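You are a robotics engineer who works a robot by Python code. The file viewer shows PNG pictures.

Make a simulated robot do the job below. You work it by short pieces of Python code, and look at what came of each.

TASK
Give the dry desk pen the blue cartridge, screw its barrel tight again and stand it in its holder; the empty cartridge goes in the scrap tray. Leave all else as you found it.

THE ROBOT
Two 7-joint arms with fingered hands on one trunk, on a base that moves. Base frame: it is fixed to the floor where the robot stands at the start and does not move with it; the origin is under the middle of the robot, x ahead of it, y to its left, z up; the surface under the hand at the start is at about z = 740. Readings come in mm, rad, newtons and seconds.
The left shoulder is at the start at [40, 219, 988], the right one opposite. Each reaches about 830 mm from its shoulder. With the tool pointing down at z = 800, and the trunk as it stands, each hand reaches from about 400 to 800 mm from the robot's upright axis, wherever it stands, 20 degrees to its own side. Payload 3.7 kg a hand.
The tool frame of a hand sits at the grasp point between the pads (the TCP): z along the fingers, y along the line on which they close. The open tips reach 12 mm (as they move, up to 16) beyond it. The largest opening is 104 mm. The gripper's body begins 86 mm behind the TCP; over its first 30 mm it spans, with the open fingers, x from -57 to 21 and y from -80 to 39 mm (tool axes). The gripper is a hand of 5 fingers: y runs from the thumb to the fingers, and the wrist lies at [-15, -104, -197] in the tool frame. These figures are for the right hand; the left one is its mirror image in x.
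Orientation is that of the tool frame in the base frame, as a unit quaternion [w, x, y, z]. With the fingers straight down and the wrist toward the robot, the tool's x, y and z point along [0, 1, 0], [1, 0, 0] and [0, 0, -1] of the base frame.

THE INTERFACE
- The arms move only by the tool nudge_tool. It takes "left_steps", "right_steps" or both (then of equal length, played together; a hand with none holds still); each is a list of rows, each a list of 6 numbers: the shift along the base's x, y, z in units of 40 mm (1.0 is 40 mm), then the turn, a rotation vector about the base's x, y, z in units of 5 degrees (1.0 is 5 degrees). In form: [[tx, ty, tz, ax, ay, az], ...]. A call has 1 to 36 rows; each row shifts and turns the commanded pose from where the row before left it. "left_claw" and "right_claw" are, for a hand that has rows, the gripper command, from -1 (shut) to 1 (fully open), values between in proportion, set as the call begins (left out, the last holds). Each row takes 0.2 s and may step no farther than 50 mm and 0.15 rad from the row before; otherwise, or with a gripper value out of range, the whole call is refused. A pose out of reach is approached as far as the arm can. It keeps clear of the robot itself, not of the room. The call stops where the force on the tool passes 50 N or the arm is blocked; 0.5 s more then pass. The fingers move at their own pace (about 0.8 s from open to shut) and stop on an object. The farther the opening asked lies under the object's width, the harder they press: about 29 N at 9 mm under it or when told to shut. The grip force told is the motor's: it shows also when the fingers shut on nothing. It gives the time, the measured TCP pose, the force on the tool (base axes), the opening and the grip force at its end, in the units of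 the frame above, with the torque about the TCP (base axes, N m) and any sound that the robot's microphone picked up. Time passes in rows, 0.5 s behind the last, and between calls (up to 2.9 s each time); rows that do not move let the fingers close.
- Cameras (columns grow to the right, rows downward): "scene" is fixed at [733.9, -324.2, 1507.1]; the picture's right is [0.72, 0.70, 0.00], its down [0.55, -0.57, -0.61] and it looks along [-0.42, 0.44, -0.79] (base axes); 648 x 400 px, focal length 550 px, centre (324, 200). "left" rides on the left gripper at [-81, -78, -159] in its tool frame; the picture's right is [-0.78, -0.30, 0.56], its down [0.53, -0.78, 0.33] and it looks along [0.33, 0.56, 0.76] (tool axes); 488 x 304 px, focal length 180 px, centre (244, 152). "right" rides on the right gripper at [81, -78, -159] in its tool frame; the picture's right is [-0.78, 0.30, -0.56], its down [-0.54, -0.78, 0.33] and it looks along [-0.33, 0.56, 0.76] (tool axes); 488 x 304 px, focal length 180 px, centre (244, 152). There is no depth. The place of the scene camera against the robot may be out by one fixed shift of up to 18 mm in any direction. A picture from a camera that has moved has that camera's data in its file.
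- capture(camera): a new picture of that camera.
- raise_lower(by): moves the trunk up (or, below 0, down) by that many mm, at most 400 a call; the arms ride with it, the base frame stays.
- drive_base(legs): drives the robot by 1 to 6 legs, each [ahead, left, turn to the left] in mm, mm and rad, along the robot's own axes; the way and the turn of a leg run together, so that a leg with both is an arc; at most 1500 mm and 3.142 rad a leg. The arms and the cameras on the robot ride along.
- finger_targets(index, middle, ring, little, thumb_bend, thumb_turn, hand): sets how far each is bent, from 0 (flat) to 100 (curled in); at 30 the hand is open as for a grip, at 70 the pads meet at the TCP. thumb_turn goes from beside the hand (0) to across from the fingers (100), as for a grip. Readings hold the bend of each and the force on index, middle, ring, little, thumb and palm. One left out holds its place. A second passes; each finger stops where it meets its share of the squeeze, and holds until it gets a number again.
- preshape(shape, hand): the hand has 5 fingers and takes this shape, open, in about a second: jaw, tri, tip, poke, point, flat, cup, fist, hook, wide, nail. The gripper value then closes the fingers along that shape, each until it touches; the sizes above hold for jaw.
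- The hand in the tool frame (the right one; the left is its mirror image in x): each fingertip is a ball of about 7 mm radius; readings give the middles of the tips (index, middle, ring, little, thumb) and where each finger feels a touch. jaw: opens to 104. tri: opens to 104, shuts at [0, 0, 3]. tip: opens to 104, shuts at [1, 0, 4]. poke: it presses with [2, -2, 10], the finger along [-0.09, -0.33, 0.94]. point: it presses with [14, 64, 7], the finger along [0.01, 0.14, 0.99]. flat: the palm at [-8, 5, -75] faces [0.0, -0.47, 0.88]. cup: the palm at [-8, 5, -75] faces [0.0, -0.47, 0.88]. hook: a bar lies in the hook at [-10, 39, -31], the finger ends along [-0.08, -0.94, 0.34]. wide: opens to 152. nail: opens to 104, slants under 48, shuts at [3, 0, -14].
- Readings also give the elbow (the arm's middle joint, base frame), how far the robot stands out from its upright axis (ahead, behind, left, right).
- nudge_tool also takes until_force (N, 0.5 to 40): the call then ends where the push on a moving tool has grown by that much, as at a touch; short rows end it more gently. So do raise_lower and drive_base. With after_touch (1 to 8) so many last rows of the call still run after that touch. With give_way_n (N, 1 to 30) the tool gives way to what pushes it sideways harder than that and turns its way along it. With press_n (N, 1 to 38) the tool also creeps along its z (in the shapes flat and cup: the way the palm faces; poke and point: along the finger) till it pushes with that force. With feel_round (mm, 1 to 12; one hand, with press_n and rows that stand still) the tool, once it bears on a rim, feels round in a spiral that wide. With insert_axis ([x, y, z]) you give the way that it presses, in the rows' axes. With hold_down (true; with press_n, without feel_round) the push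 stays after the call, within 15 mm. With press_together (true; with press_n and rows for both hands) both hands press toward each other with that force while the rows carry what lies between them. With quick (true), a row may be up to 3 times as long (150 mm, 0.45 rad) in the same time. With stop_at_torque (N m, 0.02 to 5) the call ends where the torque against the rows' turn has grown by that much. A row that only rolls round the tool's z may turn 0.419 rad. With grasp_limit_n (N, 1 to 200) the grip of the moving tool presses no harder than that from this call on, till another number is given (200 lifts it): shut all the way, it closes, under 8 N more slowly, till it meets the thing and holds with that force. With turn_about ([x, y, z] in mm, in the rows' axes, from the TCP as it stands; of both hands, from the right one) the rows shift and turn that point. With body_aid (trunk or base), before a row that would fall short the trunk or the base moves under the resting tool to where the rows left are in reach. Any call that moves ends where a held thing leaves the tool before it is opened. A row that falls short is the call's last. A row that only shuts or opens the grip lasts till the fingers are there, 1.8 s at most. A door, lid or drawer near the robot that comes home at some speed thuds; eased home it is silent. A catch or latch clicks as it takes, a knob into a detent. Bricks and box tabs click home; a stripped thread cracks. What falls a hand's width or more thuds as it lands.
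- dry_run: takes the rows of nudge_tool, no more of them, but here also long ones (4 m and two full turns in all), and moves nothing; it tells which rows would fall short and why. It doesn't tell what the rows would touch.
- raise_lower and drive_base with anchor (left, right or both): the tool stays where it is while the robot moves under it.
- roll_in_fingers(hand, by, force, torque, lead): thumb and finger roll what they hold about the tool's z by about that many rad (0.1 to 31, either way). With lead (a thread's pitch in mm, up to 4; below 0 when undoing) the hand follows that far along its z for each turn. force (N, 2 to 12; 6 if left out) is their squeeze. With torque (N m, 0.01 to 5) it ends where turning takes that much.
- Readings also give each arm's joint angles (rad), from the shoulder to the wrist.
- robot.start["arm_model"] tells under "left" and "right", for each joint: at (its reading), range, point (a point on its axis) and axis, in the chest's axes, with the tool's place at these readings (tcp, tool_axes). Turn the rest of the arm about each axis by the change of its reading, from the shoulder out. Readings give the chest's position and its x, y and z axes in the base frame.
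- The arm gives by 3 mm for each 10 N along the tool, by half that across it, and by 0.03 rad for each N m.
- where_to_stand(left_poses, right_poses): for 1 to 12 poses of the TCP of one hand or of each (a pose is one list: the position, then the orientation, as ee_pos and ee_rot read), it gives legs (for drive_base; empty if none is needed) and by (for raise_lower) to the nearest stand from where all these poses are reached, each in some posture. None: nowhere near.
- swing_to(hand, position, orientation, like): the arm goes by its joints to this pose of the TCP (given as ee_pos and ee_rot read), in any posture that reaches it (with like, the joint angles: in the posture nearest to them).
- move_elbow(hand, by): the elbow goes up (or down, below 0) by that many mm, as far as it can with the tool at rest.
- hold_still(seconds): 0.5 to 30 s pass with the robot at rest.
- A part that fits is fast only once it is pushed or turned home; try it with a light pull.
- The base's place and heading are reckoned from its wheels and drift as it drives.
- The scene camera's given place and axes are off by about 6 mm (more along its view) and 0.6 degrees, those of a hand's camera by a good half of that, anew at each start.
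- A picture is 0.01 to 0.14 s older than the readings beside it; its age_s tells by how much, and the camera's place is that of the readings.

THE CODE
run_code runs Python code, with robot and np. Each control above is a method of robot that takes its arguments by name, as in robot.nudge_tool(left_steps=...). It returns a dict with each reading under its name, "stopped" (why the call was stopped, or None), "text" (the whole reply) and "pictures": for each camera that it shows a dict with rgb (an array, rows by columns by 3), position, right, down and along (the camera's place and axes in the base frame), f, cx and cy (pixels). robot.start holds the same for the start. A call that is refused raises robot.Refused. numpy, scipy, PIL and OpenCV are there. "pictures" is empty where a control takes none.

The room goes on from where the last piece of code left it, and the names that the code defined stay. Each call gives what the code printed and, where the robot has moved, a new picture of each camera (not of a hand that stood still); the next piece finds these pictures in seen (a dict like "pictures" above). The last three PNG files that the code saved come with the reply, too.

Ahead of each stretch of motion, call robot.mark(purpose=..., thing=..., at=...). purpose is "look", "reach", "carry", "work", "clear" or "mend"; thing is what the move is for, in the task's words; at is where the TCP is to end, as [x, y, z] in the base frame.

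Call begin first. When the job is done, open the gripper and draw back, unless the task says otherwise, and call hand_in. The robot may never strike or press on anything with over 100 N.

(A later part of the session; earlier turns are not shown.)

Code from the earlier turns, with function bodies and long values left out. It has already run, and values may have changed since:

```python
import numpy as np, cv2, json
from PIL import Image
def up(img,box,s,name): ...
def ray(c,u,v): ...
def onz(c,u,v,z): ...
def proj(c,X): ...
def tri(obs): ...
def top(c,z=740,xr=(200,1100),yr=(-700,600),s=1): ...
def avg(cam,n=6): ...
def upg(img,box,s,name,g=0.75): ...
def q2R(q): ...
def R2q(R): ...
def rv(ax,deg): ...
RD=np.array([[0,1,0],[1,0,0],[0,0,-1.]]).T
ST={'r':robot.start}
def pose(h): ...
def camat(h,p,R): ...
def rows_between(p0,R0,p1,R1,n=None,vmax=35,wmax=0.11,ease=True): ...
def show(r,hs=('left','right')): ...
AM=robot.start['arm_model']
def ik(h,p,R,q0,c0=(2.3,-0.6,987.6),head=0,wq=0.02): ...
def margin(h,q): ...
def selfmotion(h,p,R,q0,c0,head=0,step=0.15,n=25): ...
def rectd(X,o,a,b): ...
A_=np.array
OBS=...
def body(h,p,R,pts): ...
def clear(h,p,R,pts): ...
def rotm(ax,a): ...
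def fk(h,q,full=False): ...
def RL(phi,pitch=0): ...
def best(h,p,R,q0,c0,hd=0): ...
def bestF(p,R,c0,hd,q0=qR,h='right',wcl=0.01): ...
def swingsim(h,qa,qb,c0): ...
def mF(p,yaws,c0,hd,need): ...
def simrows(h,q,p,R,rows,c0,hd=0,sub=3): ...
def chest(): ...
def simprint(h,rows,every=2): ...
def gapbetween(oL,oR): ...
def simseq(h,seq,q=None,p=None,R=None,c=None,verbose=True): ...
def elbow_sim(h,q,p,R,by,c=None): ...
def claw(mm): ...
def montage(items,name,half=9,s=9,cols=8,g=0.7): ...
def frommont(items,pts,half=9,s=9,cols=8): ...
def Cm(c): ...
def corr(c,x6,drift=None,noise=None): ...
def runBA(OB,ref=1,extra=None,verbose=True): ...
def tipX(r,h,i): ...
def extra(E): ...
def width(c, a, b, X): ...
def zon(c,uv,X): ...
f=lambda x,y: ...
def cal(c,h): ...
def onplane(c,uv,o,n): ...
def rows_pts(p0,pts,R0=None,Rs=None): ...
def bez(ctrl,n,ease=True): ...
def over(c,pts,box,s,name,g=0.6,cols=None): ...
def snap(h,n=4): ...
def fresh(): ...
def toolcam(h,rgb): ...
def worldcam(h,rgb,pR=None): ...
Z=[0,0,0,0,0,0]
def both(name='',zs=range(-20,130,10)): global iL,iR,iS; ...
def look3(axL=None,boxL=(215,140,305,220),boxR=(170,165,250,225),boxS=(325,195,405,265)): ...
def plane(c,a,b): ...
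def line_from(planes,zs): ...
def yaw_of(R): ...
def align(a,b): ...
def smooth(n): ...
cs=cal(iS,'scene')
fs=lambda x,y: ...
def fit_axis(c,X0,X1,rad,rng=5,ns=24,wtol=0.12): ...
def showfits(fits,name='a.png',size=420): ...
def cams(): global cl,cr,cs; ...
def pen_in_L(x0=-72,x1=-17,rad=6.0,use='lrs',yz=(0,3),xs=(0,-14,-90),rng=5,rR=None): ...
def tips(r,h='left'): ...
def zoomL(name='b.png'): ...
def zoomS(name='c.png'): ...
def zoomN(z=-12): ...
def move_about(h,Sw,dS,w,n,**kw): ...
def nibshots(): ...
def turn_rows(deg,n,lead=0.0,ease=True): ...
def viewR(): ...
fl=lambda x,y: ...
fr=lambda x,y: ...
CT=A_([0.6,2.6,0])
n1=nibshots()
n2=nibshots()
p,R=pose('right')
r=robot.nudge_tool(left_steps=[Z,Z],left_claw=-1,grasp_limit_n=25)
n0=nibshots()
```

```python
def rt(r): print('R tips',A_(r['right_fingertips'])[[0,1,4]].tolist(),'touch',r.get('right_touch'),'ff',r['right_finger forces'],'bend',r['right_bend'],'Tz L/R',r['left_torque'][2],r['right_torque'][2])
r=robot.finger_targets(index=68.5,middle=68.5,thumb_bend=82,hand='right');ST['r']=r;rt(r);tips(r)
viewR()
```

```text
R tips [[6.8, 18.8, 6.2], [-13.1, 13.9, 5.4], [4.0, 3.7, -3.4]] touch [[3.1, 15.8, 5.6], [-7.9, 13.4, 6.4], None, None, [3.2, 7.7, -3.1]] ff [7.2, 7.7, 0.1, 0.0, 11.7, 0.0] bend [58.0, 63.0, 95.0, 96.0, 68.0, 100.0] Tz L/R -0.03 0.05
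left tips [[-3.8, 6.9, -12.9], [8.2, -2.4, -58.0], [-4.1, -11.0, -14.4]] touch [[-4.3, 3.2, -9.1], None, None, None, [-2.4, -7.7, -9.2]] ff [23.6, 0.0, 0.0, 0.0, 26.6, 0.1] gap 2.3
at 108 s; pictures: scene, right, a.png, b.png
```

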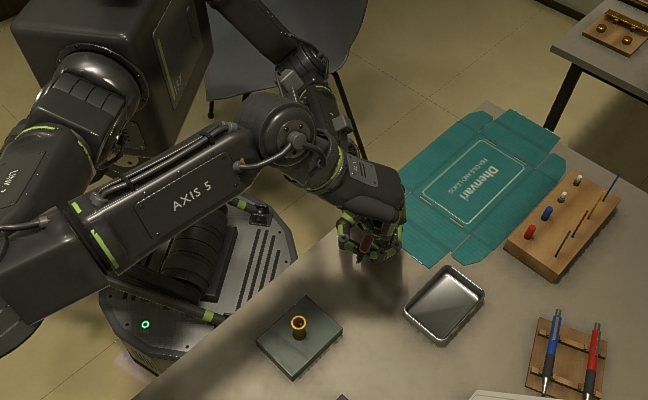

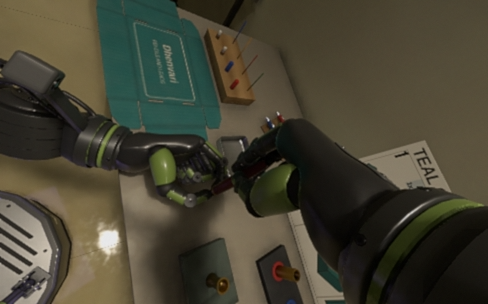

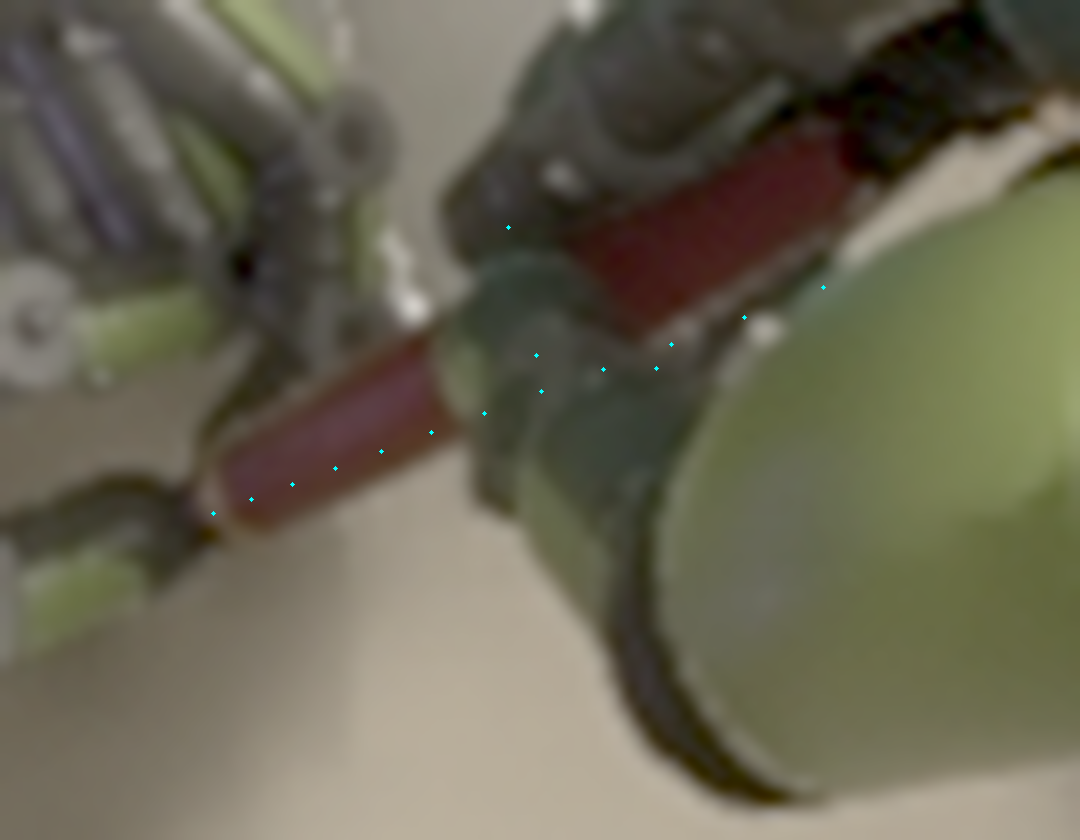

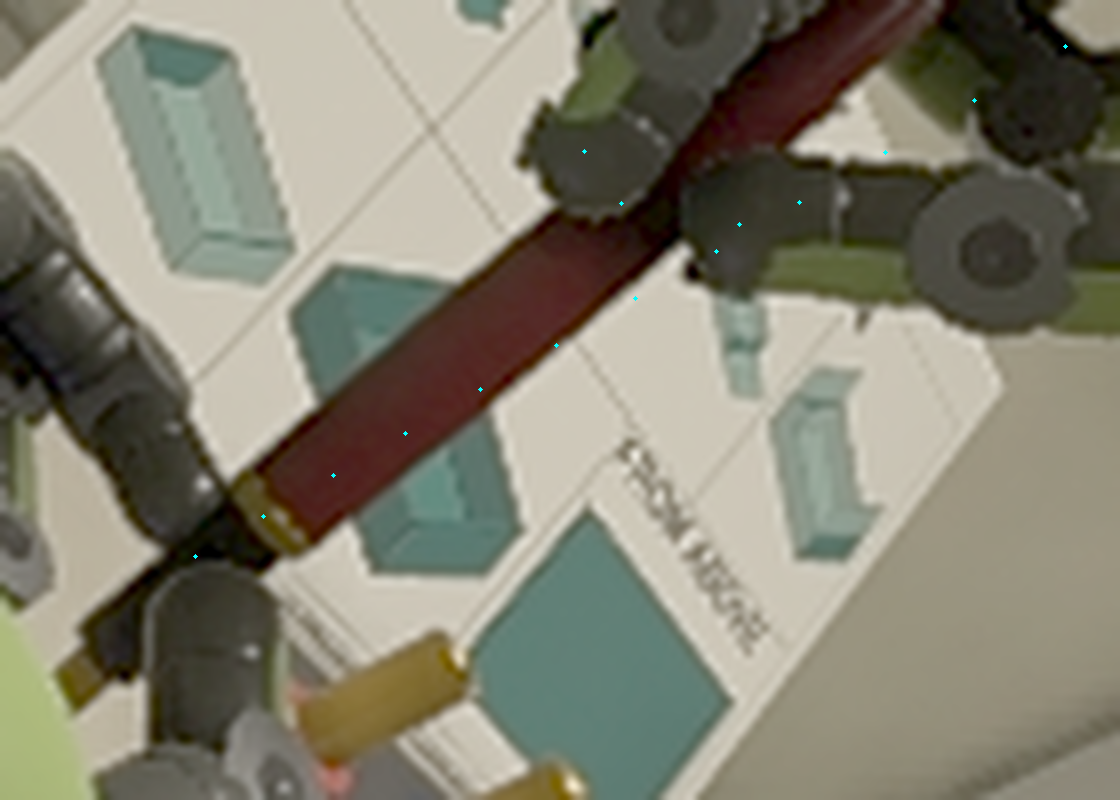

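```python
p,R=pose('right');AXW=(p+R@A_([0.6,2.0,0]))[:2];print(AXW)
robot.mark(purpose='clear',thing="pen's barrel",at=(p+[0,0,55]).tolist())
r=robot.nudge_tool(right_steps=[Z]+[[0,0,d/40,0,0,0] for d in (10,20,17,8)],right_claw=claw(44));show(r);tips(r)
o=pen_in_L(yz=(0,-7),rng=6,use='lr',x0=-80,x1=-22,rR=-80)
pL,RL_=pose('left');print([(pL+RL_@x).round(1) for x in o])
def RH(phi):
    z=A_([np.cos(np.radians(phi)),np.sin(np.radians(phi)),0]);x=A_([0,0,1.]);return np.stack([x,np.cross(z,x),z],1)
NP=A_([3,-2,-12.])
for ph in (85,100,115):
    g=A_([*AXW,898.]);T=lambda f_,back=0:(g-RH(f_)@(NP+[0,0,back]),RH(f_))
    print('phi',ph);simseq('right',[T(ph,45),T(ph),T(ph+25),T(ph+50),T(ph+70)])
```

```text
[497.62547193  29.01796659]
t 110.3 stopped None
left pos [504.5, 18.9, 829.7] rot [0.632, 0.374, 0.558, -0.387] F [-0.3, -0.2, 0.1] T [0.0, 0.01, 0.0] gap 2.4 gf 24.7 ff [23.2, 0.0, 0.1, 0.0, 25.4, 0.0]
right pos [497.1, 26.5, 958.2] rot [0.001, 0.342, 0.94, 0.0] F [-0.5, 0.4, -0.1] T [-0.02, 0.01, -0.01] gap 44.6 gf 0.0 ff [0.0, 0.0, 0.0, 0.0, 0.0, 0.0]
   left_touch [[-1.9, 2.9, -10.4], None, None, None, [-2.2, -7.2, -9.8]]
   right joints allow a turn about the tool's z of [1.92, -2.618]
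left tips [[-3.8, 6.9, -12.9], [8.2, -2.4, -58.0], [-3.8, -11.3, -14.7]] touch [[-1.9, 2.9, -10.4], None, None, None, [-2.2, -7.2, -9.8]] ff [23.2, 0.0, 0.1, 0.0, 25.4, 0.0] gap 2.4
[((-3.0, -1.5), 1.06), ((-3.3, 0.8), 1)]
x 0 yz [ -3.6  -11.95] res [-0. -0.]
x -14 yz [ -3.11 -10.37] res [ 0. -0.]
x -90 yz [-0.43 -1.77] res [-0. -0.]
[array([496.3,  28.2, 828.4]), array([496.3,  28. , 842.5]), array([496.3,  26.8, 919. ])]
phi 85
[496.74172182  -4.03076993 895.        ] [-0.48  0.57  0.55  2.46  0.96 -0.51  1.46] m 0.06 e 0.0 elb [ 178. -365.  749.] cl 132 sk 132
[500.66373024  40.79799149 895.        ] [-0.27  0.48  0.37  2.45  0.74 -0.65  1.53] m 0.06 e 0.0 elb [ 203. -314.  715.] cl 145 sk 145
[495.40061545  40.97831833 895.        ] [-0.31  0.89  0.37  2.16  1.93 -0.51  0.71] m 0.08 e 0.0 elb [ 272. -385.  798.] cl 79 sk 79
[490.55440412  38.91746153 895.        ] [ 0.07  0.87  0.19  1.8   2.27 -1.07  0.41] m 0.38 e 0.0 elb [ 329. -337.  789.] cl 35 sk 35
[487.59501501  35.90200131 895.        ] [ 0.41  0.83 -0.05  1.49  2.36 -1.47  0.32] m 0.5 e 0.0 elb [ 380. -288.  800.] cl 29 sk 29
phi 100
[505.3254773  -3.1333929 895.       ] [-0.55  0.84  0.58  2.24  1.84 -0.41  0.8 ] m 0.27 e 0.0 elb [ 228. -409.  807.] cl 78 sk 78
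[497.51130931  41.18295599 895.        ] [-0.51  1.03  0.37  2.29  1.32 -0.16  1.34] m 0.23 e 0.0 elb [ 272. -417.  844.] cl 96 sk 96
[492.38085878  39.994944   895.        ] [-1.15  1.57  0.78  1.95  0.39  0.61  2.52] m 0.0 e 0.0 elb [ 359. -405.  981.] cl 51 sk 51
[488.23316709  36.7500174  895.        ] [-1.15  1.9   0.65  1.57  0.39  1.18  2.58] m 0.0 e 0.0 elb [ 423. -332. 1021.] cl 36 sk 36
[486.15507525  33.07136023 895.        ] [-1.15  2.32  0.32  1.26  0.62  1.69  2.42] m 0.0 e 0.0 elb [ 463. -220. 1061.] cl 42 sk 42
phi 115
[ 5.13384490e+02 -4.49538538e-02  8.95000000e+02] [-0.46  1.04  0.47  2.    2.48 -0.61  0.27] m 0.39 e 0.0 elb [ 281. -413.  845.] cl 36 sk 36
[494.36666837  40.73889656 895.        ] [-0.38  1.1   0.31  2.09  2.44 -0.43  0.29] m 0.4 e 0.0 elb [ 299. -409.  853.] cl 54 sk 54
[489.71851383  38.2635068  895.        ] [ 0.13  1.08 -0.05  1.72  2.57 -1.03  0.19] m 0.3 e 0.0 elb [ 355. -360.  841.] cl 26 sk 26
[486.55200011  34.05564679 895.        ] [ 0.61  0.9  -0.34  1.34  2.52 -1.59  0.2 ] m 0.3 e 0.0 elb [ 409. -279.  833.] cl 22 sk 22
[485.49682407  29.96448708 895.        ] [ 0.88  0.72 -0.49  1.03  2.49 -1.99  0.18] m 0.01 e 0.0 elb [ 440. -205.  846.] cl 35 sk 36
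at 110 s; pictures: scene, right, a.png
```

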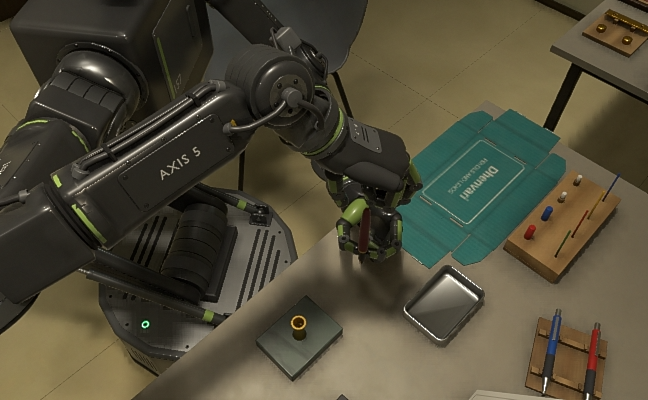

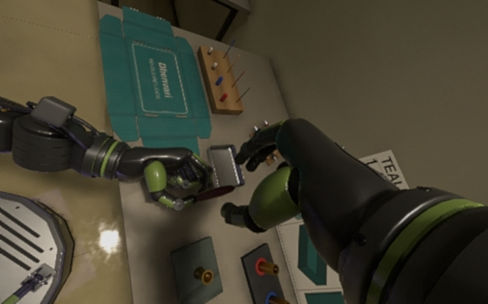

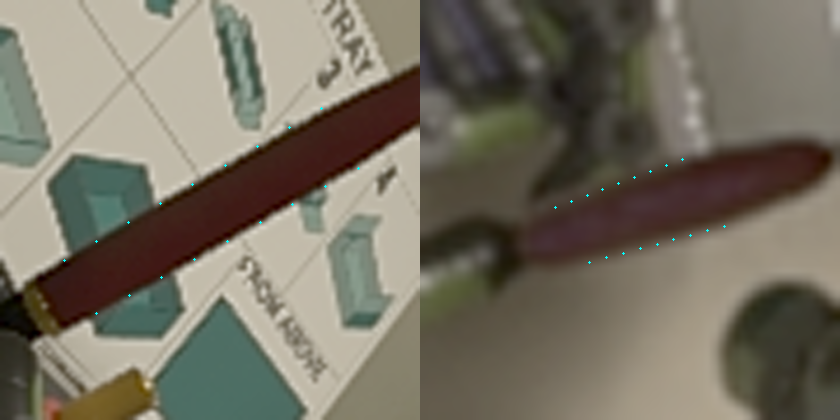

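```python
import inspect
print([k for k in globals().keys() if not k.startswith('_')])
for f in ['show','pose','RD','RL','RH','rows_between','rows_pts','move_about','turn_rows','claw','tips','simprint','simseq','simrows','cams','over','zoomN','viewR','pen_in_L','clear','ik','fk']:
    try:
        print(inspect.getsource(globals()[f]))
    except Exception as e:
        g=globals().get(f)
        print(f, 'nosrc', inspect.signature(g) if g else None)
print(ST['r']['text'])
```

```text
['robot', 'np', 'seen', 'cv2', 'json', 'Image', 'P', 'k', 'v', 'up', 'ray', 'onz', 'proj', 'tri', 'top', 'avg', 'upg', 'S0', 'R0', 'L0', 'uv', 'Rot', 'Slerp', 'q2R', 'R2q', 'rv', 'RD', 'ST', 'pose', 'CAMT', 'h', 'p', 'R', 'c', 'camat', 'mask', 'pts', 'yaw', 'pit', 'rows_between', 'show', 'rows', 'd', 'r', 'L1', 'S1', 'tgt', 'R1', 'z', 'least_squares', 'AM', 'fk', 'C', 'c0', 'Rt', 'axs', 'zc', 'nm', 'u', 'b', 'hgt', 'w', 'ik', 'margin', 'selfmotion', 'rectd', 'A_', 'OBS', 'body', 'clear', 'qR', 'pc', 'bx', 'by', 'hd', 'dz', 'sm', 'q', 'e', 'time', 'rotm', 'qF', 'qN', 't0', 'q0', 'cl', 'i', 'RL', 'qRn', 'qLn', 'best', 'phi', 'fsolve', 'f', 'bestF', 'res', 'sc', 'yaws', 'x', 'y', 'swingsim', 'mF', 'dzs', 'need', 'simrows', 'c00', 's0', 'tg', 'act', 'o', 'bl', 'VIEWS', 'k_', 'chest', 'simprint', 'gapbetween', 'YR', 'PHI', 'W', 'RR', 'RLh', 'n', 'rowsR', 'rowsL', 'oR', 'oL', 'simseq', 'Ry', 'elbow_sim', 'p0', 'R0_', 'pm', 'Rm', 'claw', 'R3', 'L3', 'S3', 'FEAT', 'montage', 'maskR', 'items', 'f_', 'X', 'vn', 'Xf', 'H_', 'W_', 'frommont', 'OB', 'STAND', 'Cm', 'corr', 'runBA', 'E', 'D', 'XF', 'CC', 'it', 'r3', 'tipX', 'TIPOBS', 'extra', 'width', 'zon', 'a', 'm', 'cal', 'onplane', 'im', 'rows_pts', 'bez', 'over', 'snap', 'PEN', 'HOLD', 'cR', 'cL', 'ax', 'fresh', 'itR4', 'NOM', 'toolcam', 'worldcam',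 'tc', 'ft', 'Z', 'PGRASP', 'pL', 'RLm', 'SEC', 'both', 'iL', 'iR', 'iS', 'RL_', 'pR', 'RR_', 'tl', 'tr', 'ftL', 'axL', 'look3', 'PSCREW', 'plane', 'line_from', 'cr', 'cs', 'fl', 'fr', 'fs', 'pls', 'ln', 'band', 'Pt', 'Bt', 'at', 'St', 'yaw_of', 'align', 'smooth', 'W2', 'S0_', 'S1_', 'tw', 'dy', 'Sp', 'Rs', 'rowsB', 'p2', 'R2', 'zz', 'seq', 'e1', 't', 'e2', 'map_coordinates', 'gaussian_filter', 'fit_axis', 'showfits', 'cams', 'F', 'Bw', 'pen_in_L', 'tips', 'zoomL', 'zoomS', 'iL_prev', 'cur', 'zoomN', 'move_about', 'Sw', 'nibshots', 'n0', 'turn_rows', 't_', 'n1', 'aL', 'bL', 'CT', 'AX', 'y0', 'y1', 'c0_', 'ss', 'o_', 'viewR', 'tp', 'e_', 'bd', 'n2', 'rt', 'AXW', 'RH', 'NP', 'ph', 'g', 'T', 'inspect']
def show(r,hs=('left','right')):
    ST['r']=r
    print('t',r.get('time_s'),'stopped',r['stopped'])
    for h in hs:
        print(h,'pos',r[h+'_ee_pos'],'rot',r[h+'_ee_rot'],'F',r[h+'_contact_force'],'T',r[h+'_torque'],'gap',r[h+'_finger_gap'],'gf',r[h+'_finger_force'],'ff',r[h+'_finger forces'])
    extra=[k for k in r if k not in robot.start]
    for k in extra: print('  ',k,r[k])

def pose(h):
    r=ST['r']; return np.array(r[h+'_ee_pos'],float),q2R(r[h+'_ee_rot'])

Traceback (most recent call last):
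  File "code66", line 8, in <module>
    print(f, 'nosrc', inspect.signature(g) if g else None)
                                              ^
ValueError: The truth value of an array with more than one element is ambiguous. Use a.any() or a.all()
at 110 s; pictures: none, as the robot has not moved
```

```python
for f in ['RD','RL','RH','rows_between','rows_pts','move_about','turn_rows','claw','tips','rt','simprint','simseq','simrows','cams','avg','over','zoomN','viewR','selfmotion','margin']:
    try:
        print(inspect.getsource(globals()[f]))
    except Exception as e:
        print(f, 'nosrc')
print(OBS)
print(AM['right']['range'],AM['left']['range'])
cams()
Image.fromarray(cv2.resize(iS,None,fx=2,fy=2,interpolation=cv2.INTER_LANCZOS4)).save('s.png')
Image.fromarray(cv2.resize(iL,None,fx=2,fy=2,interpolation=cv2.INTER_LANCZOS4)).save('l.png')
Image.fromarray(cv2.resize(iR,None,fx=2,fy=2,interpolation=cv2.INTER_LANCZOS4)).save('r.png')
```

```text
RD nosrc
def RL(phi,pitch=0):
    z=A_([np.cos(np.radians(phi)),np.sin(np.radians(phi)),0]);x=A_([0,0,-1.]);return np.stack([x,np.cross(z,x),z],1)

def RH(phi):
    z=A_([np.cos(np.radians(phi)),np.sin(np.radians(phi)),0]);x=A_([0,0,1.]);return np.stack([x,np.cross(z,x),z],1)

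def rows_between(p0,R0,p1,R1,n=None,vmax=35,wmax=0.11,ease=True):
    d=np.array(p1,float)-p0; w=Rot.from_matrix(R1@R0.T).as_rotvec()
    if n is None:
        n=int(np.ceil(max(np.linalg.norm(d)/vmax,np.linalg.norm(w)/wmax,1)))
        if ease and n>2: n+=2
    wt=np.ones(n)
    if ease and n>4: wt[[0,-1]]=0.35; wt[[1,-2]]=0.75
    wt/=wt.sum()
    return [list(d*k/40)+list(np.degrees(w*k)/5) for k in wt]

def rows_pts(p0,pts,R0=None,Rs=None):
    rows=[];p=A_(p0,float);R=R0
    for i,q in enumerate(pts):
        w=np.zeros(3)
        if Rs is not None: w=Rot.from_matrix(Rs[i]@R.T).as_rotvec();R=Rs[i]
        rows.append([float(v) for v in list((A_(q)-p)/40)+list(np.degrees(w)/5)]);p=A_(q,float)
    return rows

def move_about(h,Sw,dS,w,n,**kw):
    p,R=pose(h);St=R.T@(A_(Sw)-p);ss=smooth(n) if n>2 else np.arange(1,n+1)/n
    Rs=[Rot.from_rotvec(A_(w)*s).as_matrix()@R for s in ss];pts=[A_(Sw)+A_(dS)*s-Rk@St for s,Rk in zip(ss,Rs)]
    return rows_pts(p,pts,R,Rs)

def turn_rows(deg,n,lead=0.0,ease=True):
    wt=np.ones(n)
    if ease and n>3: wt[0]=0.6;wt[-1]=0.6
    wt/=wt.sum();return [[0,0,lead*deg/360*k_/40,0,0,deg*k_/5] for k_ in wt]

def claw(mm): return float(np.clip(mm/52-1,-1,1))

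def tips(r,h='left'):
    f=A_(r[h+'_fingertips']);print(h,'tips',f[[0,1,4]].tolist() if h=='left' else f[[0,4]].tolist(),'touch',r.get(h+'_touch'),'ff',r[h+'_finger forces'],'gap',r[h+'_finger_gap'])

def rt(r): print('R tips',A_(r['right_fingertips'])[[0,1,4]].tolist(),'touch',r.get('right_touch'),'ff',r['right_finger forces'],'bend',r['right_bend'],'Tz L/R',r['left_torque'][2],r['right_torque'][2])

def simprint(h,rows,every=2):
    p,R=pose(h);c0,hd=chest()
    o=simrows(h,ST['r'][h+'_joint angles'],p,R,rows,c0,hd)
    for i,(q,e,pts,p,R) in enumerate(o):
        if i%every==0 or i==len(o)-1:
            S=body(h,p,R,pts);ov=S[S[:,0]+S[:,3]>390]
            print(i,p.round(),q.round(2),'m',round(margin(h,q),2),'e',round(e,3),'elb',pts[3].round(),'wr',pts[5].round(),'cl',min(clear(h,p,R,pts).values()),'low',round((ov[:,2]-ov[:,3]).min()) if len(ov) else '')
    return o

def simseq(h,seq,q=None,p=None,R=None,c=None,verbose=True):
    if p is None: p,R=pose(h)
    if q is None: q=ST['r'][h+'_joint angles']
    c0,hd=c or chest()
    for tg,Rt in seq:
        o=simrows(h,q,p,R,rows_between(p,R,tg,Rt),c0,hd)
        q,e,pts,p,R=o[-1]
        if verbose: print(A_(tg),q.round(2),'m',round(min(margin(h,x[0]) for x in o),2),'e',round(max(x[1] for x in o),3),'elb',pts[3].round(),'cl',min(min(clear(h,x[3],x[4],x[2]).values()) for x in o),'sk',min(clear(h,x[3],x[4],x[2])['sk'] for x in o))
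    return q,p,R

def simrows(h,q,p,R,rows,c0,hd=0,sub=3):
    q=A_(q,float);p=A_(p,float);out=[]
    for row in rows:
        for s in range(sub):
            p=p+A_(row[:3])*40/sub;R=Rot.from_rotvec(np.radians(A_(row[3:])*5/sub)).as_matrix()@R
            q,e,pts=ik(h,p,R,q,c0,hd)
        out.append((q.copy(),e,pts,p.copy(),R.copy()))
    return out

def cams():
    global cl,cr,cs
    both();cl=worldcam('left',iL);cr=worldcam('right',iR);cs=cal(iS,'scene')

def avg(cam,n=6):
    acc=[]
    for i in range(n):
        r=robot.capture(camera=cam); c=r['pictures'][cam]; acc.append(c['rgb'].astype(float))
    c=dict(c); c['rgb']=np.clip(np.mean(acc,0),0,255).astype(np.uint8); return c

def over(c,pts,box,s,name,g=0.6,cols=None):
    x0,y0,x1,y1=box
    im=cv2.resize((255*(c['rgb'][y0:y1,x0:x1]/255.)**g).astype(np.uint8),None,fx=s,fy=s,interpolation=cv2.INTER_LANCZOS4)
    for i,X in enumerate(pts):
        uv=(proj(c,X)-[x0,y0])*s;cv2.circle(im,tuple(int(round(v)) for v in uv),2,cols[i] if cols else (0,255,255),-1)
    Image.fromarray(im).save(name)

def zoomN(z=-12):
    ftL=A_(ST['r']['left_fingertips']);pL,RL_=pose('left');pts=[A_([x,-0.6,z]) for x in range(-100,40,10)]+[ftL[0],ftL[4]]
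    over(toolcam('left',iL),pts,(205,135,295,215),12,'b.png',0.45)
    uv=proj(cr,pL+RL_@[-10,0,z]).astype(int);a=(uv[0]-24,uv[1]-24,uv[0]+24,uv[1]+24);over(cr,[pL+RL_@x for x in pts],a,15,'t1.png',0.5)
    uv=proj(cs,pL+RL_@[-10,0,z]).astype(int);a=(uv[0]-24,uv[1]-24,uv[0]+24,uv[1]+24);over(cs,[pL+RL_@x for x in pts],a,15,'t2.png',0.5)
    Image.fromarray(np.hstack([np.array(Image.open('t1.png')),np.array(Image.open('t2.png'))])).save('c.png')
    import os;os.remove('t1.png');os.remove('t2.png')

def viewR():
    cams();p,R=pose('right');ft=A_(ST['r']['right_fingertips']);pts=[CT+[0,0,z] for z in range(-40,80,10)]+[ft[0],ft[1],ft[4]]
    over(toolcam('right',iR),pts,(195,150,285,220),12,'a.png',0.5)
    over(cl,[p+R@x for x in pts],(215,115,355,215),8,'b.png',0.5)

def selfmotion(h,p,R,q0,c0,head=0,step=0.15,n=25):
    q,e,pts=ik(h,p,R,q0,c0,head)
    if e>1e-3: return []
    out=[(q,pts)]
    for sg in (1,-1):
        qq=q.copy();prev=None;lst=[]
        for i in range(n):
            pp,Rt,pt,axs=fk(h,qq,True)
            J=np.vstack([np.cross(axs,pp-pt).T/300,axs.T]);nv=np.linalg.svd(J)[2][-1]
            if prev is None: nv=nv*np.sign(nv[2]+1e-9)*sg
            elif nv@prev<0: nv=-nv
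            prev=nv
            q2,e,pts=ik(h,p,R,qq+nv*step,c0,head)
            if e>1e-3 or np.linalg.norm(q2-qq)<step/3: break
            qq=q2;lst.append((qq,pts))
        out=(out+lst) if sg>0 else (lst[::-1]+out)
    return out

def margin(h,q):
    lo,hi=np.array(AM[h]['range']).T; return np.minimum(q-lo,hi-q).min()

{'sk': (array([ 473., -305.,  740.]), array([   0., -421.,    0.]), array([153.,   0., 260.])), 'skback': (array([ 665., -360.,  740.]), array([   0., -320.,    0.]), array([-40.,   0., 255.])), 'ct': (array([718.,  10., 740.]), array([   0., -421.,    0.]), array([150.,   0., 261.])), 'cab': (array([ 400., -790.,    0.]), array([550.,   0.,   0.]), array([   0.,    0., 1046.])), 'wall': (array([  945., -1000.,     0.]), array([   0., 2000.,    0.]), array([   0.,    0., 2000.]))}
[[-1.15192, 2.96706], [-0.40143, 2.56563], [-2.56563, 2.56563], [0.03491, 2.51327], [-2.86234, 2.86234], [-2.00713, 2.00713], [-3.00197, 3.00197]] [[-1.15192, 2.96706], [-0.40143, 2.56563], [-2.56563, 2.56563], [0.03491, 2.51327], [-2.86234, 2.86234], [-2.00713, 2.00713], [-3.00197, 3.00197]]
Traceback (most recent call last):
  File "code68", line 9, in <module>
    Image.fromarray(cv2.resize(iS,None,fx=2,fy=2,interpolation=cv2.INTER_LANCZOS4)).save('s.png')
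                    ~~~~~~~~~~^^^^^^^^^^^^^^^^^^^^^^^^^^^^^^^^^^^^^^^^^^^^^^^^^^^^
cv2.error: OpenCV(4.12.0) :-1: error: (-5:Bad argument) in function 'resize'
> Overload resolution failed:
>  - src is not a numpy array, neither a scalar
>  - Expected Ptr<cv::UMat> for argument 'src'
at 110 s; pictures: none, as the robot has not moved
```

```python
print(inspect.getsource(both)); print(type(iS),type(iL))
Image.fromarray(cv2.resize(cs['rgb'],None,fx=2,fy=2,interpolation=cv2.INTER_LANCZOS4)).save('s.png')
Image.fromarray(cv2.resize(iL,None,fx=2,fy=2,interpolation=cv2.INTER_LANCZOS4)).save('l.png')
Image.fromarray(cv2.resize(iR,None,fx=2,fy=2,interpolation=cv2.INTER_LANCZOS4)).save('r.png')
print(RD(50))
```

```text
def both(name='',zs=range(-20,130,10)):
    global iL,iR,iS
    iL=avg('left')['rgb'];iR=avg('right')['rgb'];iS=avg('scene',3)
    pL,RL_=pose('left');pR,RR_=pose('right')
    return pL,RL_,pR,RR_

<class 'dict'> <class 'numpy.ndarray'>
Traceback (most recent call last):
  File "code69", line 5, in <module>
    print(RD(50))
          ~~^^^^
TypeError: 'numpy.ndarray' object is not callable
at 110 s; pictures: s.png, l.png, r.png
```

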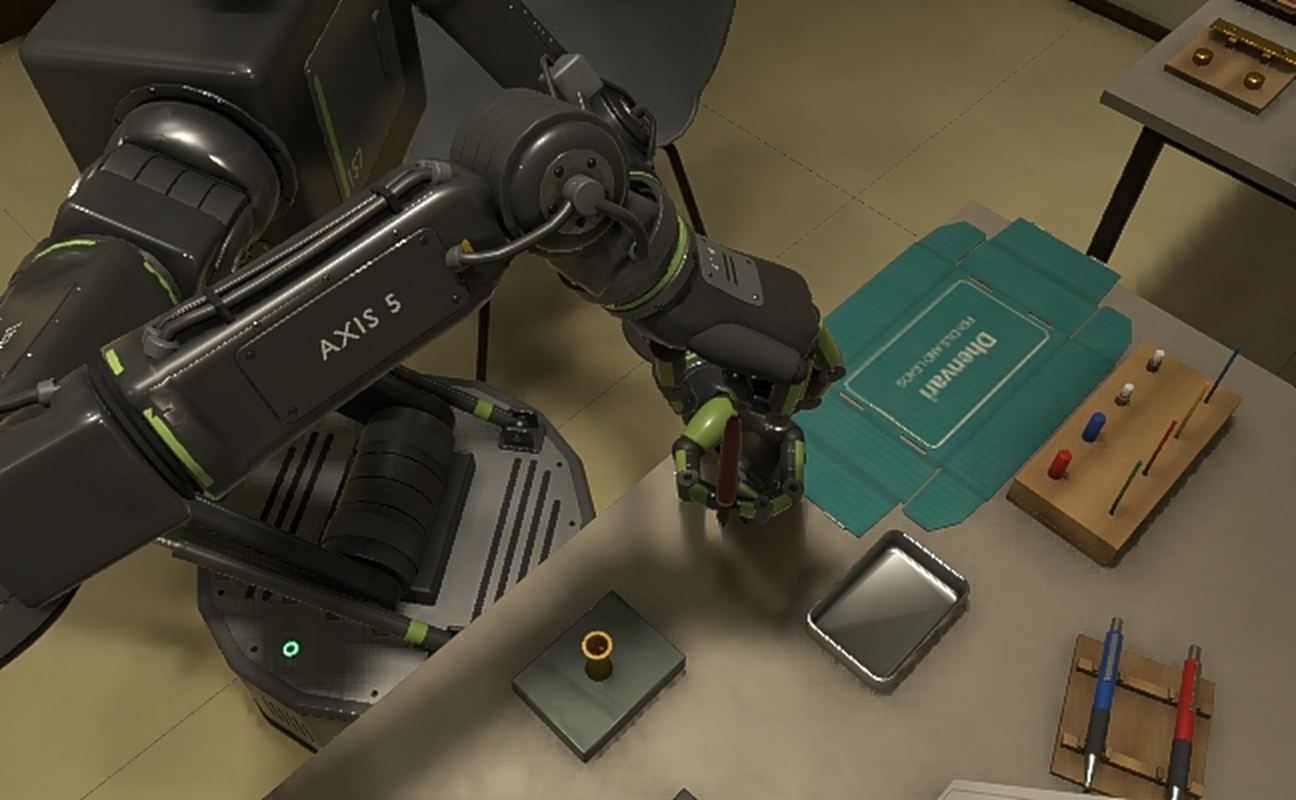

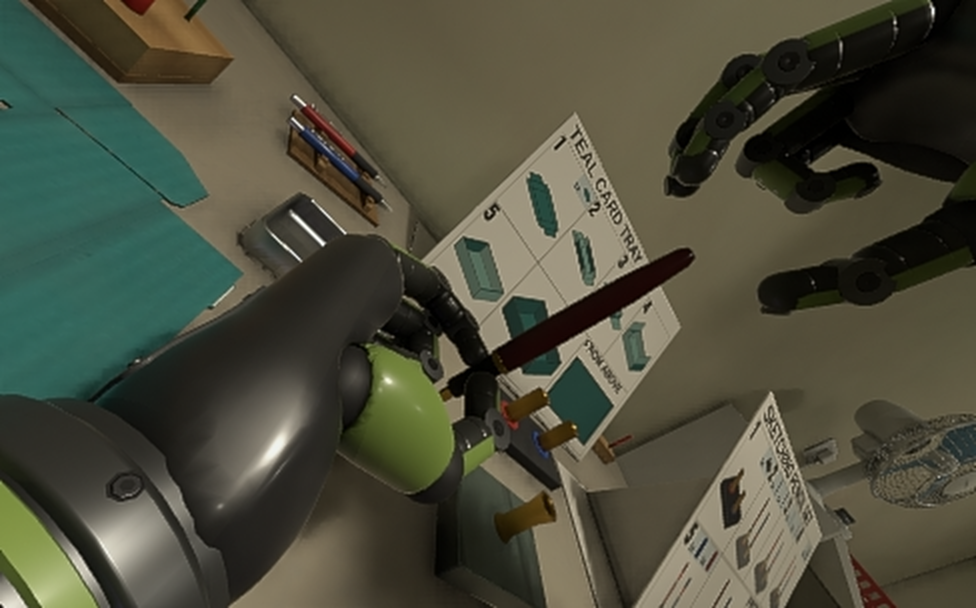

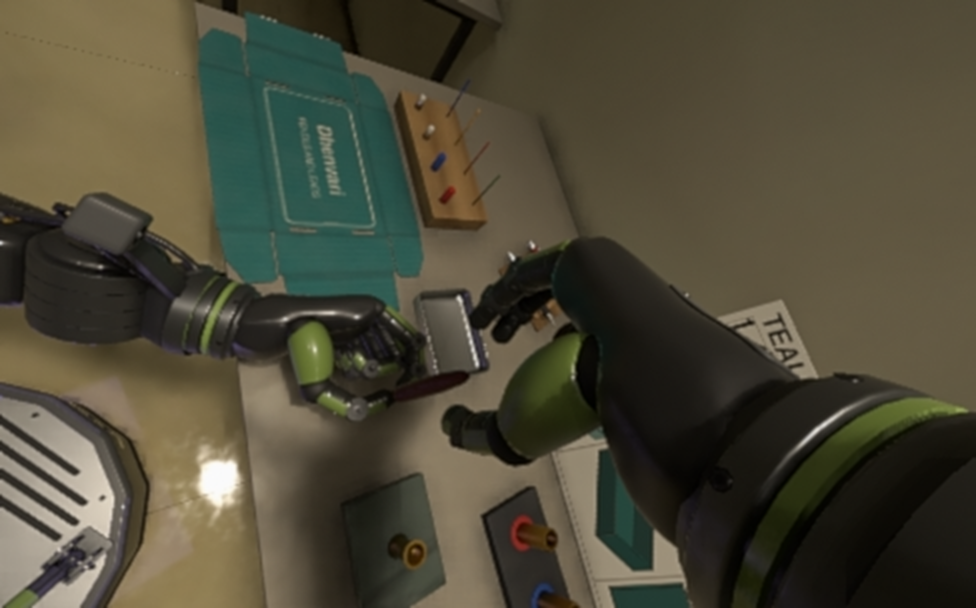

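```python
def RDy(y): return rv('z',y)@RD
print(RDy(50).round(2), pose('right')[1].round(2))
NP=A_([3,-2,-11.])
c0,hd=chest()
def simpath(h,poses,q=None,p=None,R=None,c=None):
    if p is None: p,R=pose(h)
    if q is None: q=ST['r'][h+'_joint angles']
    c0,hd=c or chest();O=[]
    for tg,Rt in poses:
        o=simrows(h,q,p,R,rows_between(p,R,tg,Rt,ease=False),c0,hd,sub=2);q,e,pts,p,R=o[-1];O+=o
    return O
def summ(h,O):
    low=1e9
    for q,e,pts,p,R in O:
        S=body(h,p,R,pts);ov=S[S[:,0]+S[:,3]*0.7>395]
        if len(ov): low=min(low,(ov[:,2]-ov[:,3]).min())
    return dict(m=round(min(margin(h,x[0]) for x in O),2),e=round(max(x[1] for x in O),3),cl=min(min(clear(h,x[3],x[4],x[2]).values()) for x in O),low=round(low),elb=O[-1][2][3].round().tolist(),q=O[-1][0].round(2).tolist())
for P_ in [(497,28,900),(500,100,930),(500,160,930),(560,120,930),(520,200,950),(560,160,980)]:
  for ph0,ph1 in [(70,150),(90,170)]:
    P3=A_(P_,float)
    seq=[(P3+[0,0,45]-RH(ph0)@NP,RH(ph0)),(P3-RH(ph0)@NP,RH(ph0))]
    O1=simpath('right',seq);q,e,pts,p,R=O1[-1]
    O2=simpath('right',[(P3-RH(a)@NP,RH(a)) for a in np.linspace(ph0,ph1,9)[1:]],q,p,R)
    print(P_,ph0,ph1,'\n  ',summ('right',O1),'\n  ',summ('right',O2))
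```

```text
[[-0.77  0.64  0.  ]
 [ 0.64  0.77  0.  ]
 [ 0.    0.   -1.  ]] [[-0.77  0.64  0.  ]
 [ 0.64  0.77 -0.  ]
 [-0.    0.   -1.  ]]
(497, 28, 900) 70 150 
   {'m': np.float64(0.0), 'e': np.float64(0.107), 'cl': 154, 'low': 831, 'elb': [127.0, -42.0, 694.0], 'q': [0.08, -0.4, 0.61, 2.51, 0.64, -1.09, 0.81]} 
   {'m': np.float64(0.0), 'e': np.float64(0.023), 'cl': 68, 'low': 678, 'elb': [353.0, -125.0, 738.0], 'q': [0.56, 0.24, 0.63, 1.57, 1.7, -2.01, 0.65]}
(497, 28, 900) 90 170 
   {'m': np.float64(0.05), 'e': np.float64(0.0), 'cl': 129, 'low': 817, 'elb': [238.0, -385.0, 782.0], 'q': [-0.41, 0.79, 0.36, 2.41, 0.69, -0.4, 1.81]} 
   {'m': np.float64(0.0), 'e': np.float64(0.0), 'cl': 36, 'low': 814, 'elb': [462.0, -224.0, 1060.0], 'q': [-1.15, 2.31, 0.34, 1.26, 0.6, 1.68, 2.44]}
(500, 100, 930) 70 150 
   {'m': np.float64(0.0), 'e': np.float64(0.276), 'cl': 140, 'low': 864, 'elb': [390.0, -375.0, 1006.0], 'q': [-1.15, 1.71, 1.12, 2.51, 0.14, -1.02, 3.0]} 
   {'m': np.float64(0.0), 'e': np.float64(0.247), 'cl': 84, 'low': 854, 'elb': [446.0, -279.0, 1054.0], 'q': [-1.09, 2.11, 0.6, 1.56, 0.59, 1.1, 2.54]}
(500, 100, 930) 90 170 
   {'m': np.float64(0.0), 'e': np.float64(0.181), 'cl': 149, 'low': 854, 'elb': [364.0, -400.0, 989.0], 'q': [-1.15, 1.59, 1.05, 2.43, 0.07, -0.54, 3.0]} 
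   {'m': np.float64(0.0), 'e': np.float64(0.166), 'cl': 73, 'low': 854, 'elb': [466.0, -173.0, 1075.0], 'q': [-1.15, 2.47, 0.37, 1.2, 0.75, 1.64, 2.5]}
(500, 160, 930) 70 150 
   {'m': np.float64(0.0), 'e': np.float64(0.347), 'cl': 126, 'low': 864, 'elb': [431.0, -315.0, 1038.0], 'q': [-1.15, 1.96, 1.19, 2.43, 0.27, -1.15, 3.0]} 
   {'m': np.float64(0.0), 'e': np.float64(0.32), 'cl': 109, 'low': 854, 'elb': [461.0, -218.0, 1071.0], 'q': [-1.12, 2.32, 0.56, 1.49, 0.8, 1.09, 2.45]}
(500, 160, 930) 90 170 
   {'m': np.float64(0.0), 'e': np.float64(0.253), 'cl': 134, 'low': 854, 'elb': [412.0, -347.0, 1021.0], 'q': [-1.15, 1.83, 1.11, 2.35, 0.19, -0.65, 3.0]} 
   {'m': np.float64(0.0), 'e': np.float64(0.235), 'cl': 74, 'low': 854, 'elb': [464.0, -144.0, 1082.0], 'q': [-1.15, 2.57, 0.4, 1.2, 0.82, 1.54, 2.52]}
(560, 120, 930) 70 150 
   {'m': np.float64(0.0), 'e': np.float64(0.281), 'cl': 135, 'low': 854, 'elb': [409.0, -351.0, 1020.0], 'q': [-1.15, 1.82, 1.13, 2.34, 0.2, -0.96, 3.0]} 
   {'m': np.float64(0.0), 'e': np.float64(0.258), 'cl': 69, 'low': 854, 'elb': [465.0, -202.0, 1068.0], 'q': [-1.15, 2.38, 0.42, 1.21, 0.84, 1.36, 2.52]}
(560, 120, 930) 90 170 
   {'m': np.float64(0.0), 'e': np.float64(0.204), 'cl': 126, 'low': 854, 'elb': [394.0, -371.0, 1008.0], 'q': [-1.15, 1.73, 1.07, 2.2, 0.15, -0.44, 3.0]} 
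   {'m': np.float64(0.0), 'e': np.float64(0.19), 'cl': 21, 'low': 854, 'elb': [464.0, -147.0, 1080.0], 'q': [-1.15, 2.57, 0.24, 1.04, 0.89, 1.72, 2.55]}
(520, 200, 950) 70 150 
   {'m': np.float64(0.0), 'e': np.float64(0.341), 'cl': 123, 'low': 874, 'elb': [451.0, -264.0, 1060.0], 'q': [-1.15, 2.14, 1.25, 2.27, 0.36, -1.18, 3.0]} 
   {'m': np.float64(0.0), 'e': np.float64(0.318), 'cl': 114, 'low': 874, 'elb': [465.0, -177.0, 1076.0], 'q': [-1.15, 2.45, 0.59, 1.33, 0.86, 1.12, 2.52]}
(520, 200, 950) 90 170 
   {'m': np.float64(0.0), 'e': np.float64(0.255), 'cl': 125, 'low': 874, 'elb': [437.0, -302.0, 1043.0], 'q': [-1.15, 2.01, 1.17, 2.2, 0.29, -0.67, 3.0]} 
   {'m': np.float64(0.0), 'e': np.float64(0.238), 'cl': 78, 'low': 874, 'elb': [463.0, -142.0, 1083.0], 'q': [-1.15, 2.57, 0.52, 1.15, 0.77, 1.45, 2.63]}
(560, 160, 980) 70 150 
   {'m': np.float64(0.0), 'e': np.float64(0.241), 'cl': 126, 'low': 904, 'elb': [437.0, -302.0, 1045.0], 'q': [-1.15, 2.01, 1.26, 2.25, 0.31, -1.07, 3.0]} 
   {'m': np.float64(0.0), 'e': np.float64(0.219), 'cl': 94, 'low': 904, 'elb': [464.0, -200.0, 1072.0], 'q': [-1.15, 2.37, 0.64, 1.19, 0.72, 1.23, 2.69]}
(560, 160, 980) 90 170 
   {'m': np.float64(0.0), 'e': np.float64(0.164), 'cl': 131, 'low': 904, 'elb': [422.0, -332.0, 1030.0], 'q': [-1.15, 1.89, 1.18, 2.15, 0.26, -0.54, 3.0]} 
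   {'m': np.float64(0.0), 'e': np.float64(0.149), 'cl': 48, 'low': 904, 'elb': [463.0, -143.0, 1083.0], 'q': [-1.15, 2.57, 0.44, 0.97, 0.81, 1.63, 2.72]}
at 110 s; pictures: none, as the robot has not moved
```

```python
def RHd(phi): return RL(phi)
def fm(d): return {k:(float(v) if not isinstance(v,list) else v) for k,v in d.items()}
for P_ in [(497,28,950),(500,90,950),(540,60,950)]:
  for ph0,ph1 in [(0,110),(20,130),(40,140)]:
    P3=A_(P_,float)
    seq=[(P3+[0,0,45]-RHd(ph0)@NP,RHd(ph0)),(P3-RHd(ph0)@NP,RHd(ph0))]
    O1=simpath('right',seq);q,e,pts,p,R=O1[-1]
    O2=simpath('right',[(P3-RHd(a)@NP,RHd(a)) for a in np.linspace(ph0,ph1,12)[1:]],q,p,R)
    print(P_,ph0,ph1,'\n  ',fm(summ('right',O1)),'\n  ',fm(summ('right',O2)))
```

```text
(497, 28, 950) 0 110 
   {'m': 0.0, 'e': 0.187, 'cl': 131.0, 'low': 926.0, 'elb': [388.0, -203.0, 1206.0], 'q': [-0.56, 2.57, 0.14, 2.51, -0.2, -1.41, 1.03]} 
   {'m': 0.0, 'e': 0.175, 'cl': 79.0, 'low': 840.0, 'elb': [436.0, -199.0, 1141.0], 'q': [-0.84, 2.48, -0.04, 1.36, -2.48, -2.01, 2.36]}
(497, 28, 950) 20 130 
   {'m': 0.0, 'e': 0.099, 'cl': 186.0, 'low': 840.0, 'elb': [266.0, 53.0, 775.0], 'q': [0.73, -0.4, 0.9, 2.51, 0.73, -1.97, -2.33]} 
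   {'m': 0.0, 'e': 0.122, 'cl': 52.0, 'low': 685.0, 'elb': [453.0, -251.0, 907.0], 'q': [1.08, 0.93, -0.82, 1.28, 2.86, -2.01, -2.88]}
(497, 28, 950) 40 140 
   {'m': 0.0, 'e': 0.001, 'cl': 137.0, 'low': 840.0, 'elb': [298.0, -425.0, 888.0], 'q': [-0.56, 1.18, 0.66, 2.39, 1.89, -0.32, -2.04]} 
   {'m': 0.0, 'e': 0.245, 'cl': 36.0, 'low': 793.0, 'elb': [455.0, -242.0, 905.0], 'q': [1.09, 0.91, -0.84, 1.34, 2.86, -2.01, -2.88]}
(500, 90, 950) 0 110 
   {'m': 0.0, 'e': 0.056, 'cl': 196.0, 'low': 926.0, 'elb': [412.0, -179.0, 1181.0], 'q': [-0.72, 2.57, 0.49, 2.51, 0.03, -1.52, 0.83]} 
   {'m': 0.0, 'e': 0.064, 'cl': 106.0, 'low': 840.0, 'elb': [444.0, -164.0, 1131.0], 'q': [-0.94, 2.57, 0.09, 1.29, -2.39, -1.94, 2.44]}
(500, 90, 950) 20 130 
   {'m': 0.0, 'e': 0.042, 'cl': 137.0, 'low': 840.0, 'elb': [407.0, -353.0, 1027.0], 'q': [-1.02, 1.82, 0.87, 2.51, -0.26, -0.79, 0.29]} 
   {'m': 0.0, 'e': 0.101, 'cl': 73.0, 'low': 840.0, 'elb': [465.0, -185.0, 1075.0], 'q': [-1.15, 2.42, 0.68, 1.15, -2.79, -2.01, 2.7]}
(500, 90, 950) 40 140 
   {'m': 0.0, 'e': 0.0, 'cl': 142.0, 'low': 840.0, 'elb': [370.0, -396.0, 992.0], 'q': [-1.15, 1.61, 1.06, 2.37, -0.66, -0.14, 0.61]} 
   {'m': 0.0, 'e': 0.213, 'cl': 70.0, 'low': 840.0, 'elb': [465.0, -182.0, 1076.0], 'q': [-1.15, 2.43, 0.73, 1.21, -2.86, -2.01, 2.7]}
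(540, 60, 950) 0 110 
   {'m': 0.0, 'e': 0.01, 'cl': 198.0, 'low': 840.0, 'elb': [399.0, -237.0, 1182.0], 'q': [-0.57, 2.43, 0.26, 2.51, -0.15, -1.35, 0.86]} 
   {'m': 0.0, 'e': 0.004, 'cl': 72.0, 'low': 840.0, 'elb': [459.0, -196.0, 1089.0], 'q': [-1.07, 2.41, 0.33, 1.07, -2.54, -2.01, 2.61]}
(540, 60, 950) 20 130 
   {'m': 0.03, 'e': 0.0, 'cl': 151.0, 'low': 840.0, 'elb': [375.0, -390.0, 1006.0], 'q': [-0.8, 1.66, 0.68, 2.44, -0.25, -0.57, 0.23]} 
   {'m': 0.0, 'e': 0.267, 'cl': 37.0, 'low': 818.0, 'elb': [463.0, -250.0, 968.0], 'q': [1.6, 0.99, -1.69, 1.01, 0.01, 2.01, -0.09]}
(540, 60, 950) 40 140 
   {'m': 0.1, 'e': 0.0, 'cl': 118.0, 'low': 840.0, 'elb': [351.0, -409.0, 955.0], 'q': [-0.34, 1.46, 0.32, 2.23, 2.57, -0.11, -2.66]} 
   {'m': 0.0, 'e': 0.315, 'cl': 30.0, 'low': 815.0, 'elb': [465.0, -217.0, 924.0], 'q': [1.23, 0.85, -1.0, 1.18, 2.86, -2.01, -2.95]}
at 110 s; pictures: none, as the robot has not moved
```

```python
def simtrunk(h,dz,q=None,p=None,R=None,c=None,ride=0.0):
    if p is None: p,R=pose(h)
    q=A_(ST['r'][h+'_joint angles'] if q is None else q,float);c0,hd=c or chest();O=[]
    for s in np.linspace(0,1,12)[1:]:
        pp=p+[0,0,ride*s];q,e,pts=ik(h,pp,R,q,c0+[0,0,dz*s],hd);O.append((q.copy(),e,pts,pp,R))
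    return O,(c0+[0,0,dz],hd)
for dz in (120,180,235):
  O0,cc=simtrunk('right',dz);print('dz',dz,fm(summ('right',O0)),'\n   L',fm(summ('left',simtrunk('left',dz)[0])))
  for P_ in [(497,28,902)]:
   for ph0,ph1 in [(55,150),(70,160),(85,170)]:
    P3=A_(P_,float);q,e,pts,p,R=O0[-1]
    seq=[(P3+[0,0,55]-RH(ph0)@NP,RH(ph0)),(P3-RH(ph0)@NP,RH(ph0))]
    O1=simpath('right',seq,q,p,R,cc);q,e,pts,p,R=O1[-1]
    O2=simpath('right',[(P3-RH(a)@NP,RH(a)) for a in np.linspace(ph0,ph1,12)[1:]],q,p,R,cc)
    print(P_,ph0,ph1,'\n  ',fm(summ('right',O1)),'\n  ',fm(summ('right',O2)))
```

```text
dz 120 {'m': 0.26, 'e': 0.0, 'cl': 201.0, 'low': 936.0, 'elb': [399.0, -352.0, 1185.0], 'q': [-0.68, 1.88, 0.75, 2.25, 1.34, -0.95, 0.79]} 
   L {'m': 0.3, 'e': 0.0, 'cl': 175.0, 'low': 749.0, 'elb': [53.0, 243.0, 830.0], 'q': [0.44, -0.11, -1.01, 1.17, -0.41, 0.23, 2.33]}
(497, 28, 902) 55 150 
   {'m': 0.0, 'e': 0.016, 'cl': 203.0, 'low': 842.0, 'elb': [26.0, -125.0, 822.0], 'q': [-0.37, -0.35, 0.24, 2.31, 0.19, -0.3, 1.17]} 
   {'m': 0.16, 'e': 0.0, 'cl': 41.0, 'low': 826.0, 'elb': [397.0, -331.0, 987.0], 'q': [0.56, 1.12, -0.89, 1.36, -0.2, 1.23, 2.78]}
(497, 28, 902) 70 160 
   {'m': 0.06, 'e': 0.0, 'cl': 193.0, 'low': 836.0, 'elb': [110.0, -288.0, 823.0], 'q': [-0.46, 0.24, 0.14, 2.29, -0.09, -0.29, 1.93]} 
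   {'m': 0.1, 'e': 0.0, 'cl': 41.0, 'low': 826.0, 'elb': [406.0, -295.0, 962.0], 'q': [0.61, 0.98, -0.78, 1.19, -0.4, 1.47, 2.9]}
(497, 28, 902) 85 170 
   {'m': 0.17, 'e': 0.0, 'cl': 162.0, 'low': 826.0, 'elb': [174.0, -358.0, 863.0], 'q': [-0.48, 0.56, 0.15, 2.2, 0.59, -0.13, 1.55]} 
   {'m': 0.13, 'e': 0.0, 'cl': 41.0, 'low': 826.0, 'elb': [427.0, -258.0, 969.0], 'q': [0.79, 0.9, -0.96, 1.01, -0.4, 1.68, 2.87]}
dz 180 {'m': 0.25, 'e': 0.0, 'cl': 203.0, 'low': 936.0, 'elb': [409.0, -344.0, 1232.0], 'q': [-0.83, 1.89, 0.68, 2.26, 1.11, -0.83, 0.91]} 
   L {'m': 0.19, 'e': 0.0, 'cl': 175.0, 'low': 749.0, 'elb': [59.0, 210.0, 890.0], 'q': [0.4, -0.21, -0.9, 0.88, -0.43, 0.46, 2.2]}
(497, 28, 902) 55 150 
   {'m': 0.0, 'e': 0.208, 'cl': 209.0, 'low': 842.0, 'elb': [111.0, -285.0, 882.0], 'q': [-0.45, 0.25, -0.12, 2.13, -1.28, -0.55, 3.0]} 
   {'m': 0.0, 'e': 0.0, 'cl': 58.0, 'low': 826.0, 'elb': [350.0, -281.0, 946.0], 'q': [0.27, 0.74, -0.22, 1.18, -0.77, 1.46, 2.98]}
(497, 28, 902) 70 160 
   {'m': 0.17, 'e': 0.0, 'cl': 201.0, 'low': 836.0, 'elb': [104.0, -290.0, 885.0], 'q': [-0.48, 0.23, 0.08, 2.1, -0.73, -0.11, 2.55]} 
   {'m': 0.1, 'e': 0.0, 'cl': 54.0, 'low': 826.0, 'elb': [386.0, -258.0, 969.0], 'q': [0.48, 0.77, -0.49, 0.99, -0.68, 1.62, 2.89]}
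(497, 28, 902) 85 170 
   {'m': 0.22, 'e': 0.0, 'cl': 162.0, 'low': 826.0, 'elb': [173.0, -355.0, 920.0], 'q': [-0.47, 0.56, 0.04, 2.02, 0.25, 0.07, 1.83]} 
   {'m': 0.24, 'e': 0.0, 'cl': 51.0, 'low': 826.0, 'elb': [423.0, -225.0, 1004.0], 'q': [0.77, 0.77, -0.98, 0.78, -0.46, 1.77, 2.73]}
dz 235 {'m': 0.14, 'e': 0.0, 'cl': 204.0, 'low': 936.0, 'elb': [421.0, -330.0, 1275.0], 'q': [-1.01, 1.93, 0.66, 2.23, 0.86, -0.73, 1.08]} 
   L {'m': 0.03, 'e': 0.0, 'cl': 175.0, 'low': 749.0, 'elb': [101.0, 183.0, 973.0], 'q': [0.49, -0.37, -0.76, 0.37, -0.4, 0.78, 2.01]}
(497, 28, 902) 55 150 
   {'m': 0.0, 'e': 0.252, 'cl': 209.0, 'low': 842.0, 'elb': [22.0, -114.0, 940.0], 'q': [-0.36, -0.39, 0.37, 1.93, -1.12, 0.2, 2.47]} 
   {'m': 0.08, 'e': 0.0, 'cl': 68.0, 'low': 826.0, 'elb': [346.0, -246.0, 982.0], 'q': [0.31, 0.62, -0.18, 0.95, -0.9, 1.59, 2.85]}
(497, 28, 902) 70 160 
   {'m': 0.0, 'e': 0.141, 'cl': 202.0, 'low': 836.0, 'elb': [61.0, -203.0, 925.0], 'q': [-0.41, -0.08, 0.29, 1.91, -1.26, 0.26, 2.86]} 
   {'m': 0.0, 'e': 0.0, 'cl': 68.0, 'low': 826.0, 'elb': [374.0, -203.0, 993.0], 'q': [0.49, 0.54, -0.18, 0.71, -1.06, 1.83, 2.81]}
(497, 28, 902) 85 170 
   {'m': 0.0, 'e': 0.062, 'cl': 162.0, 'low': 826.0, 'elb': [129.0, -293.0, 938.0], 'q': [-0.42, 0.29, 0.16, 1.83, -0.86, 0.31, 2.74]} 
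   {'m': 0.0, 'e': 0.0, 'cl': 62.0, 'low': 826.0, 'elb': [414.0, -154.0, 1033.0], 'q': [0.77, 0.51, -0.55, 0.32, -0.97, 2.01, 2.6]}
at 110 s; pictures: none, as the robot has not moved
```

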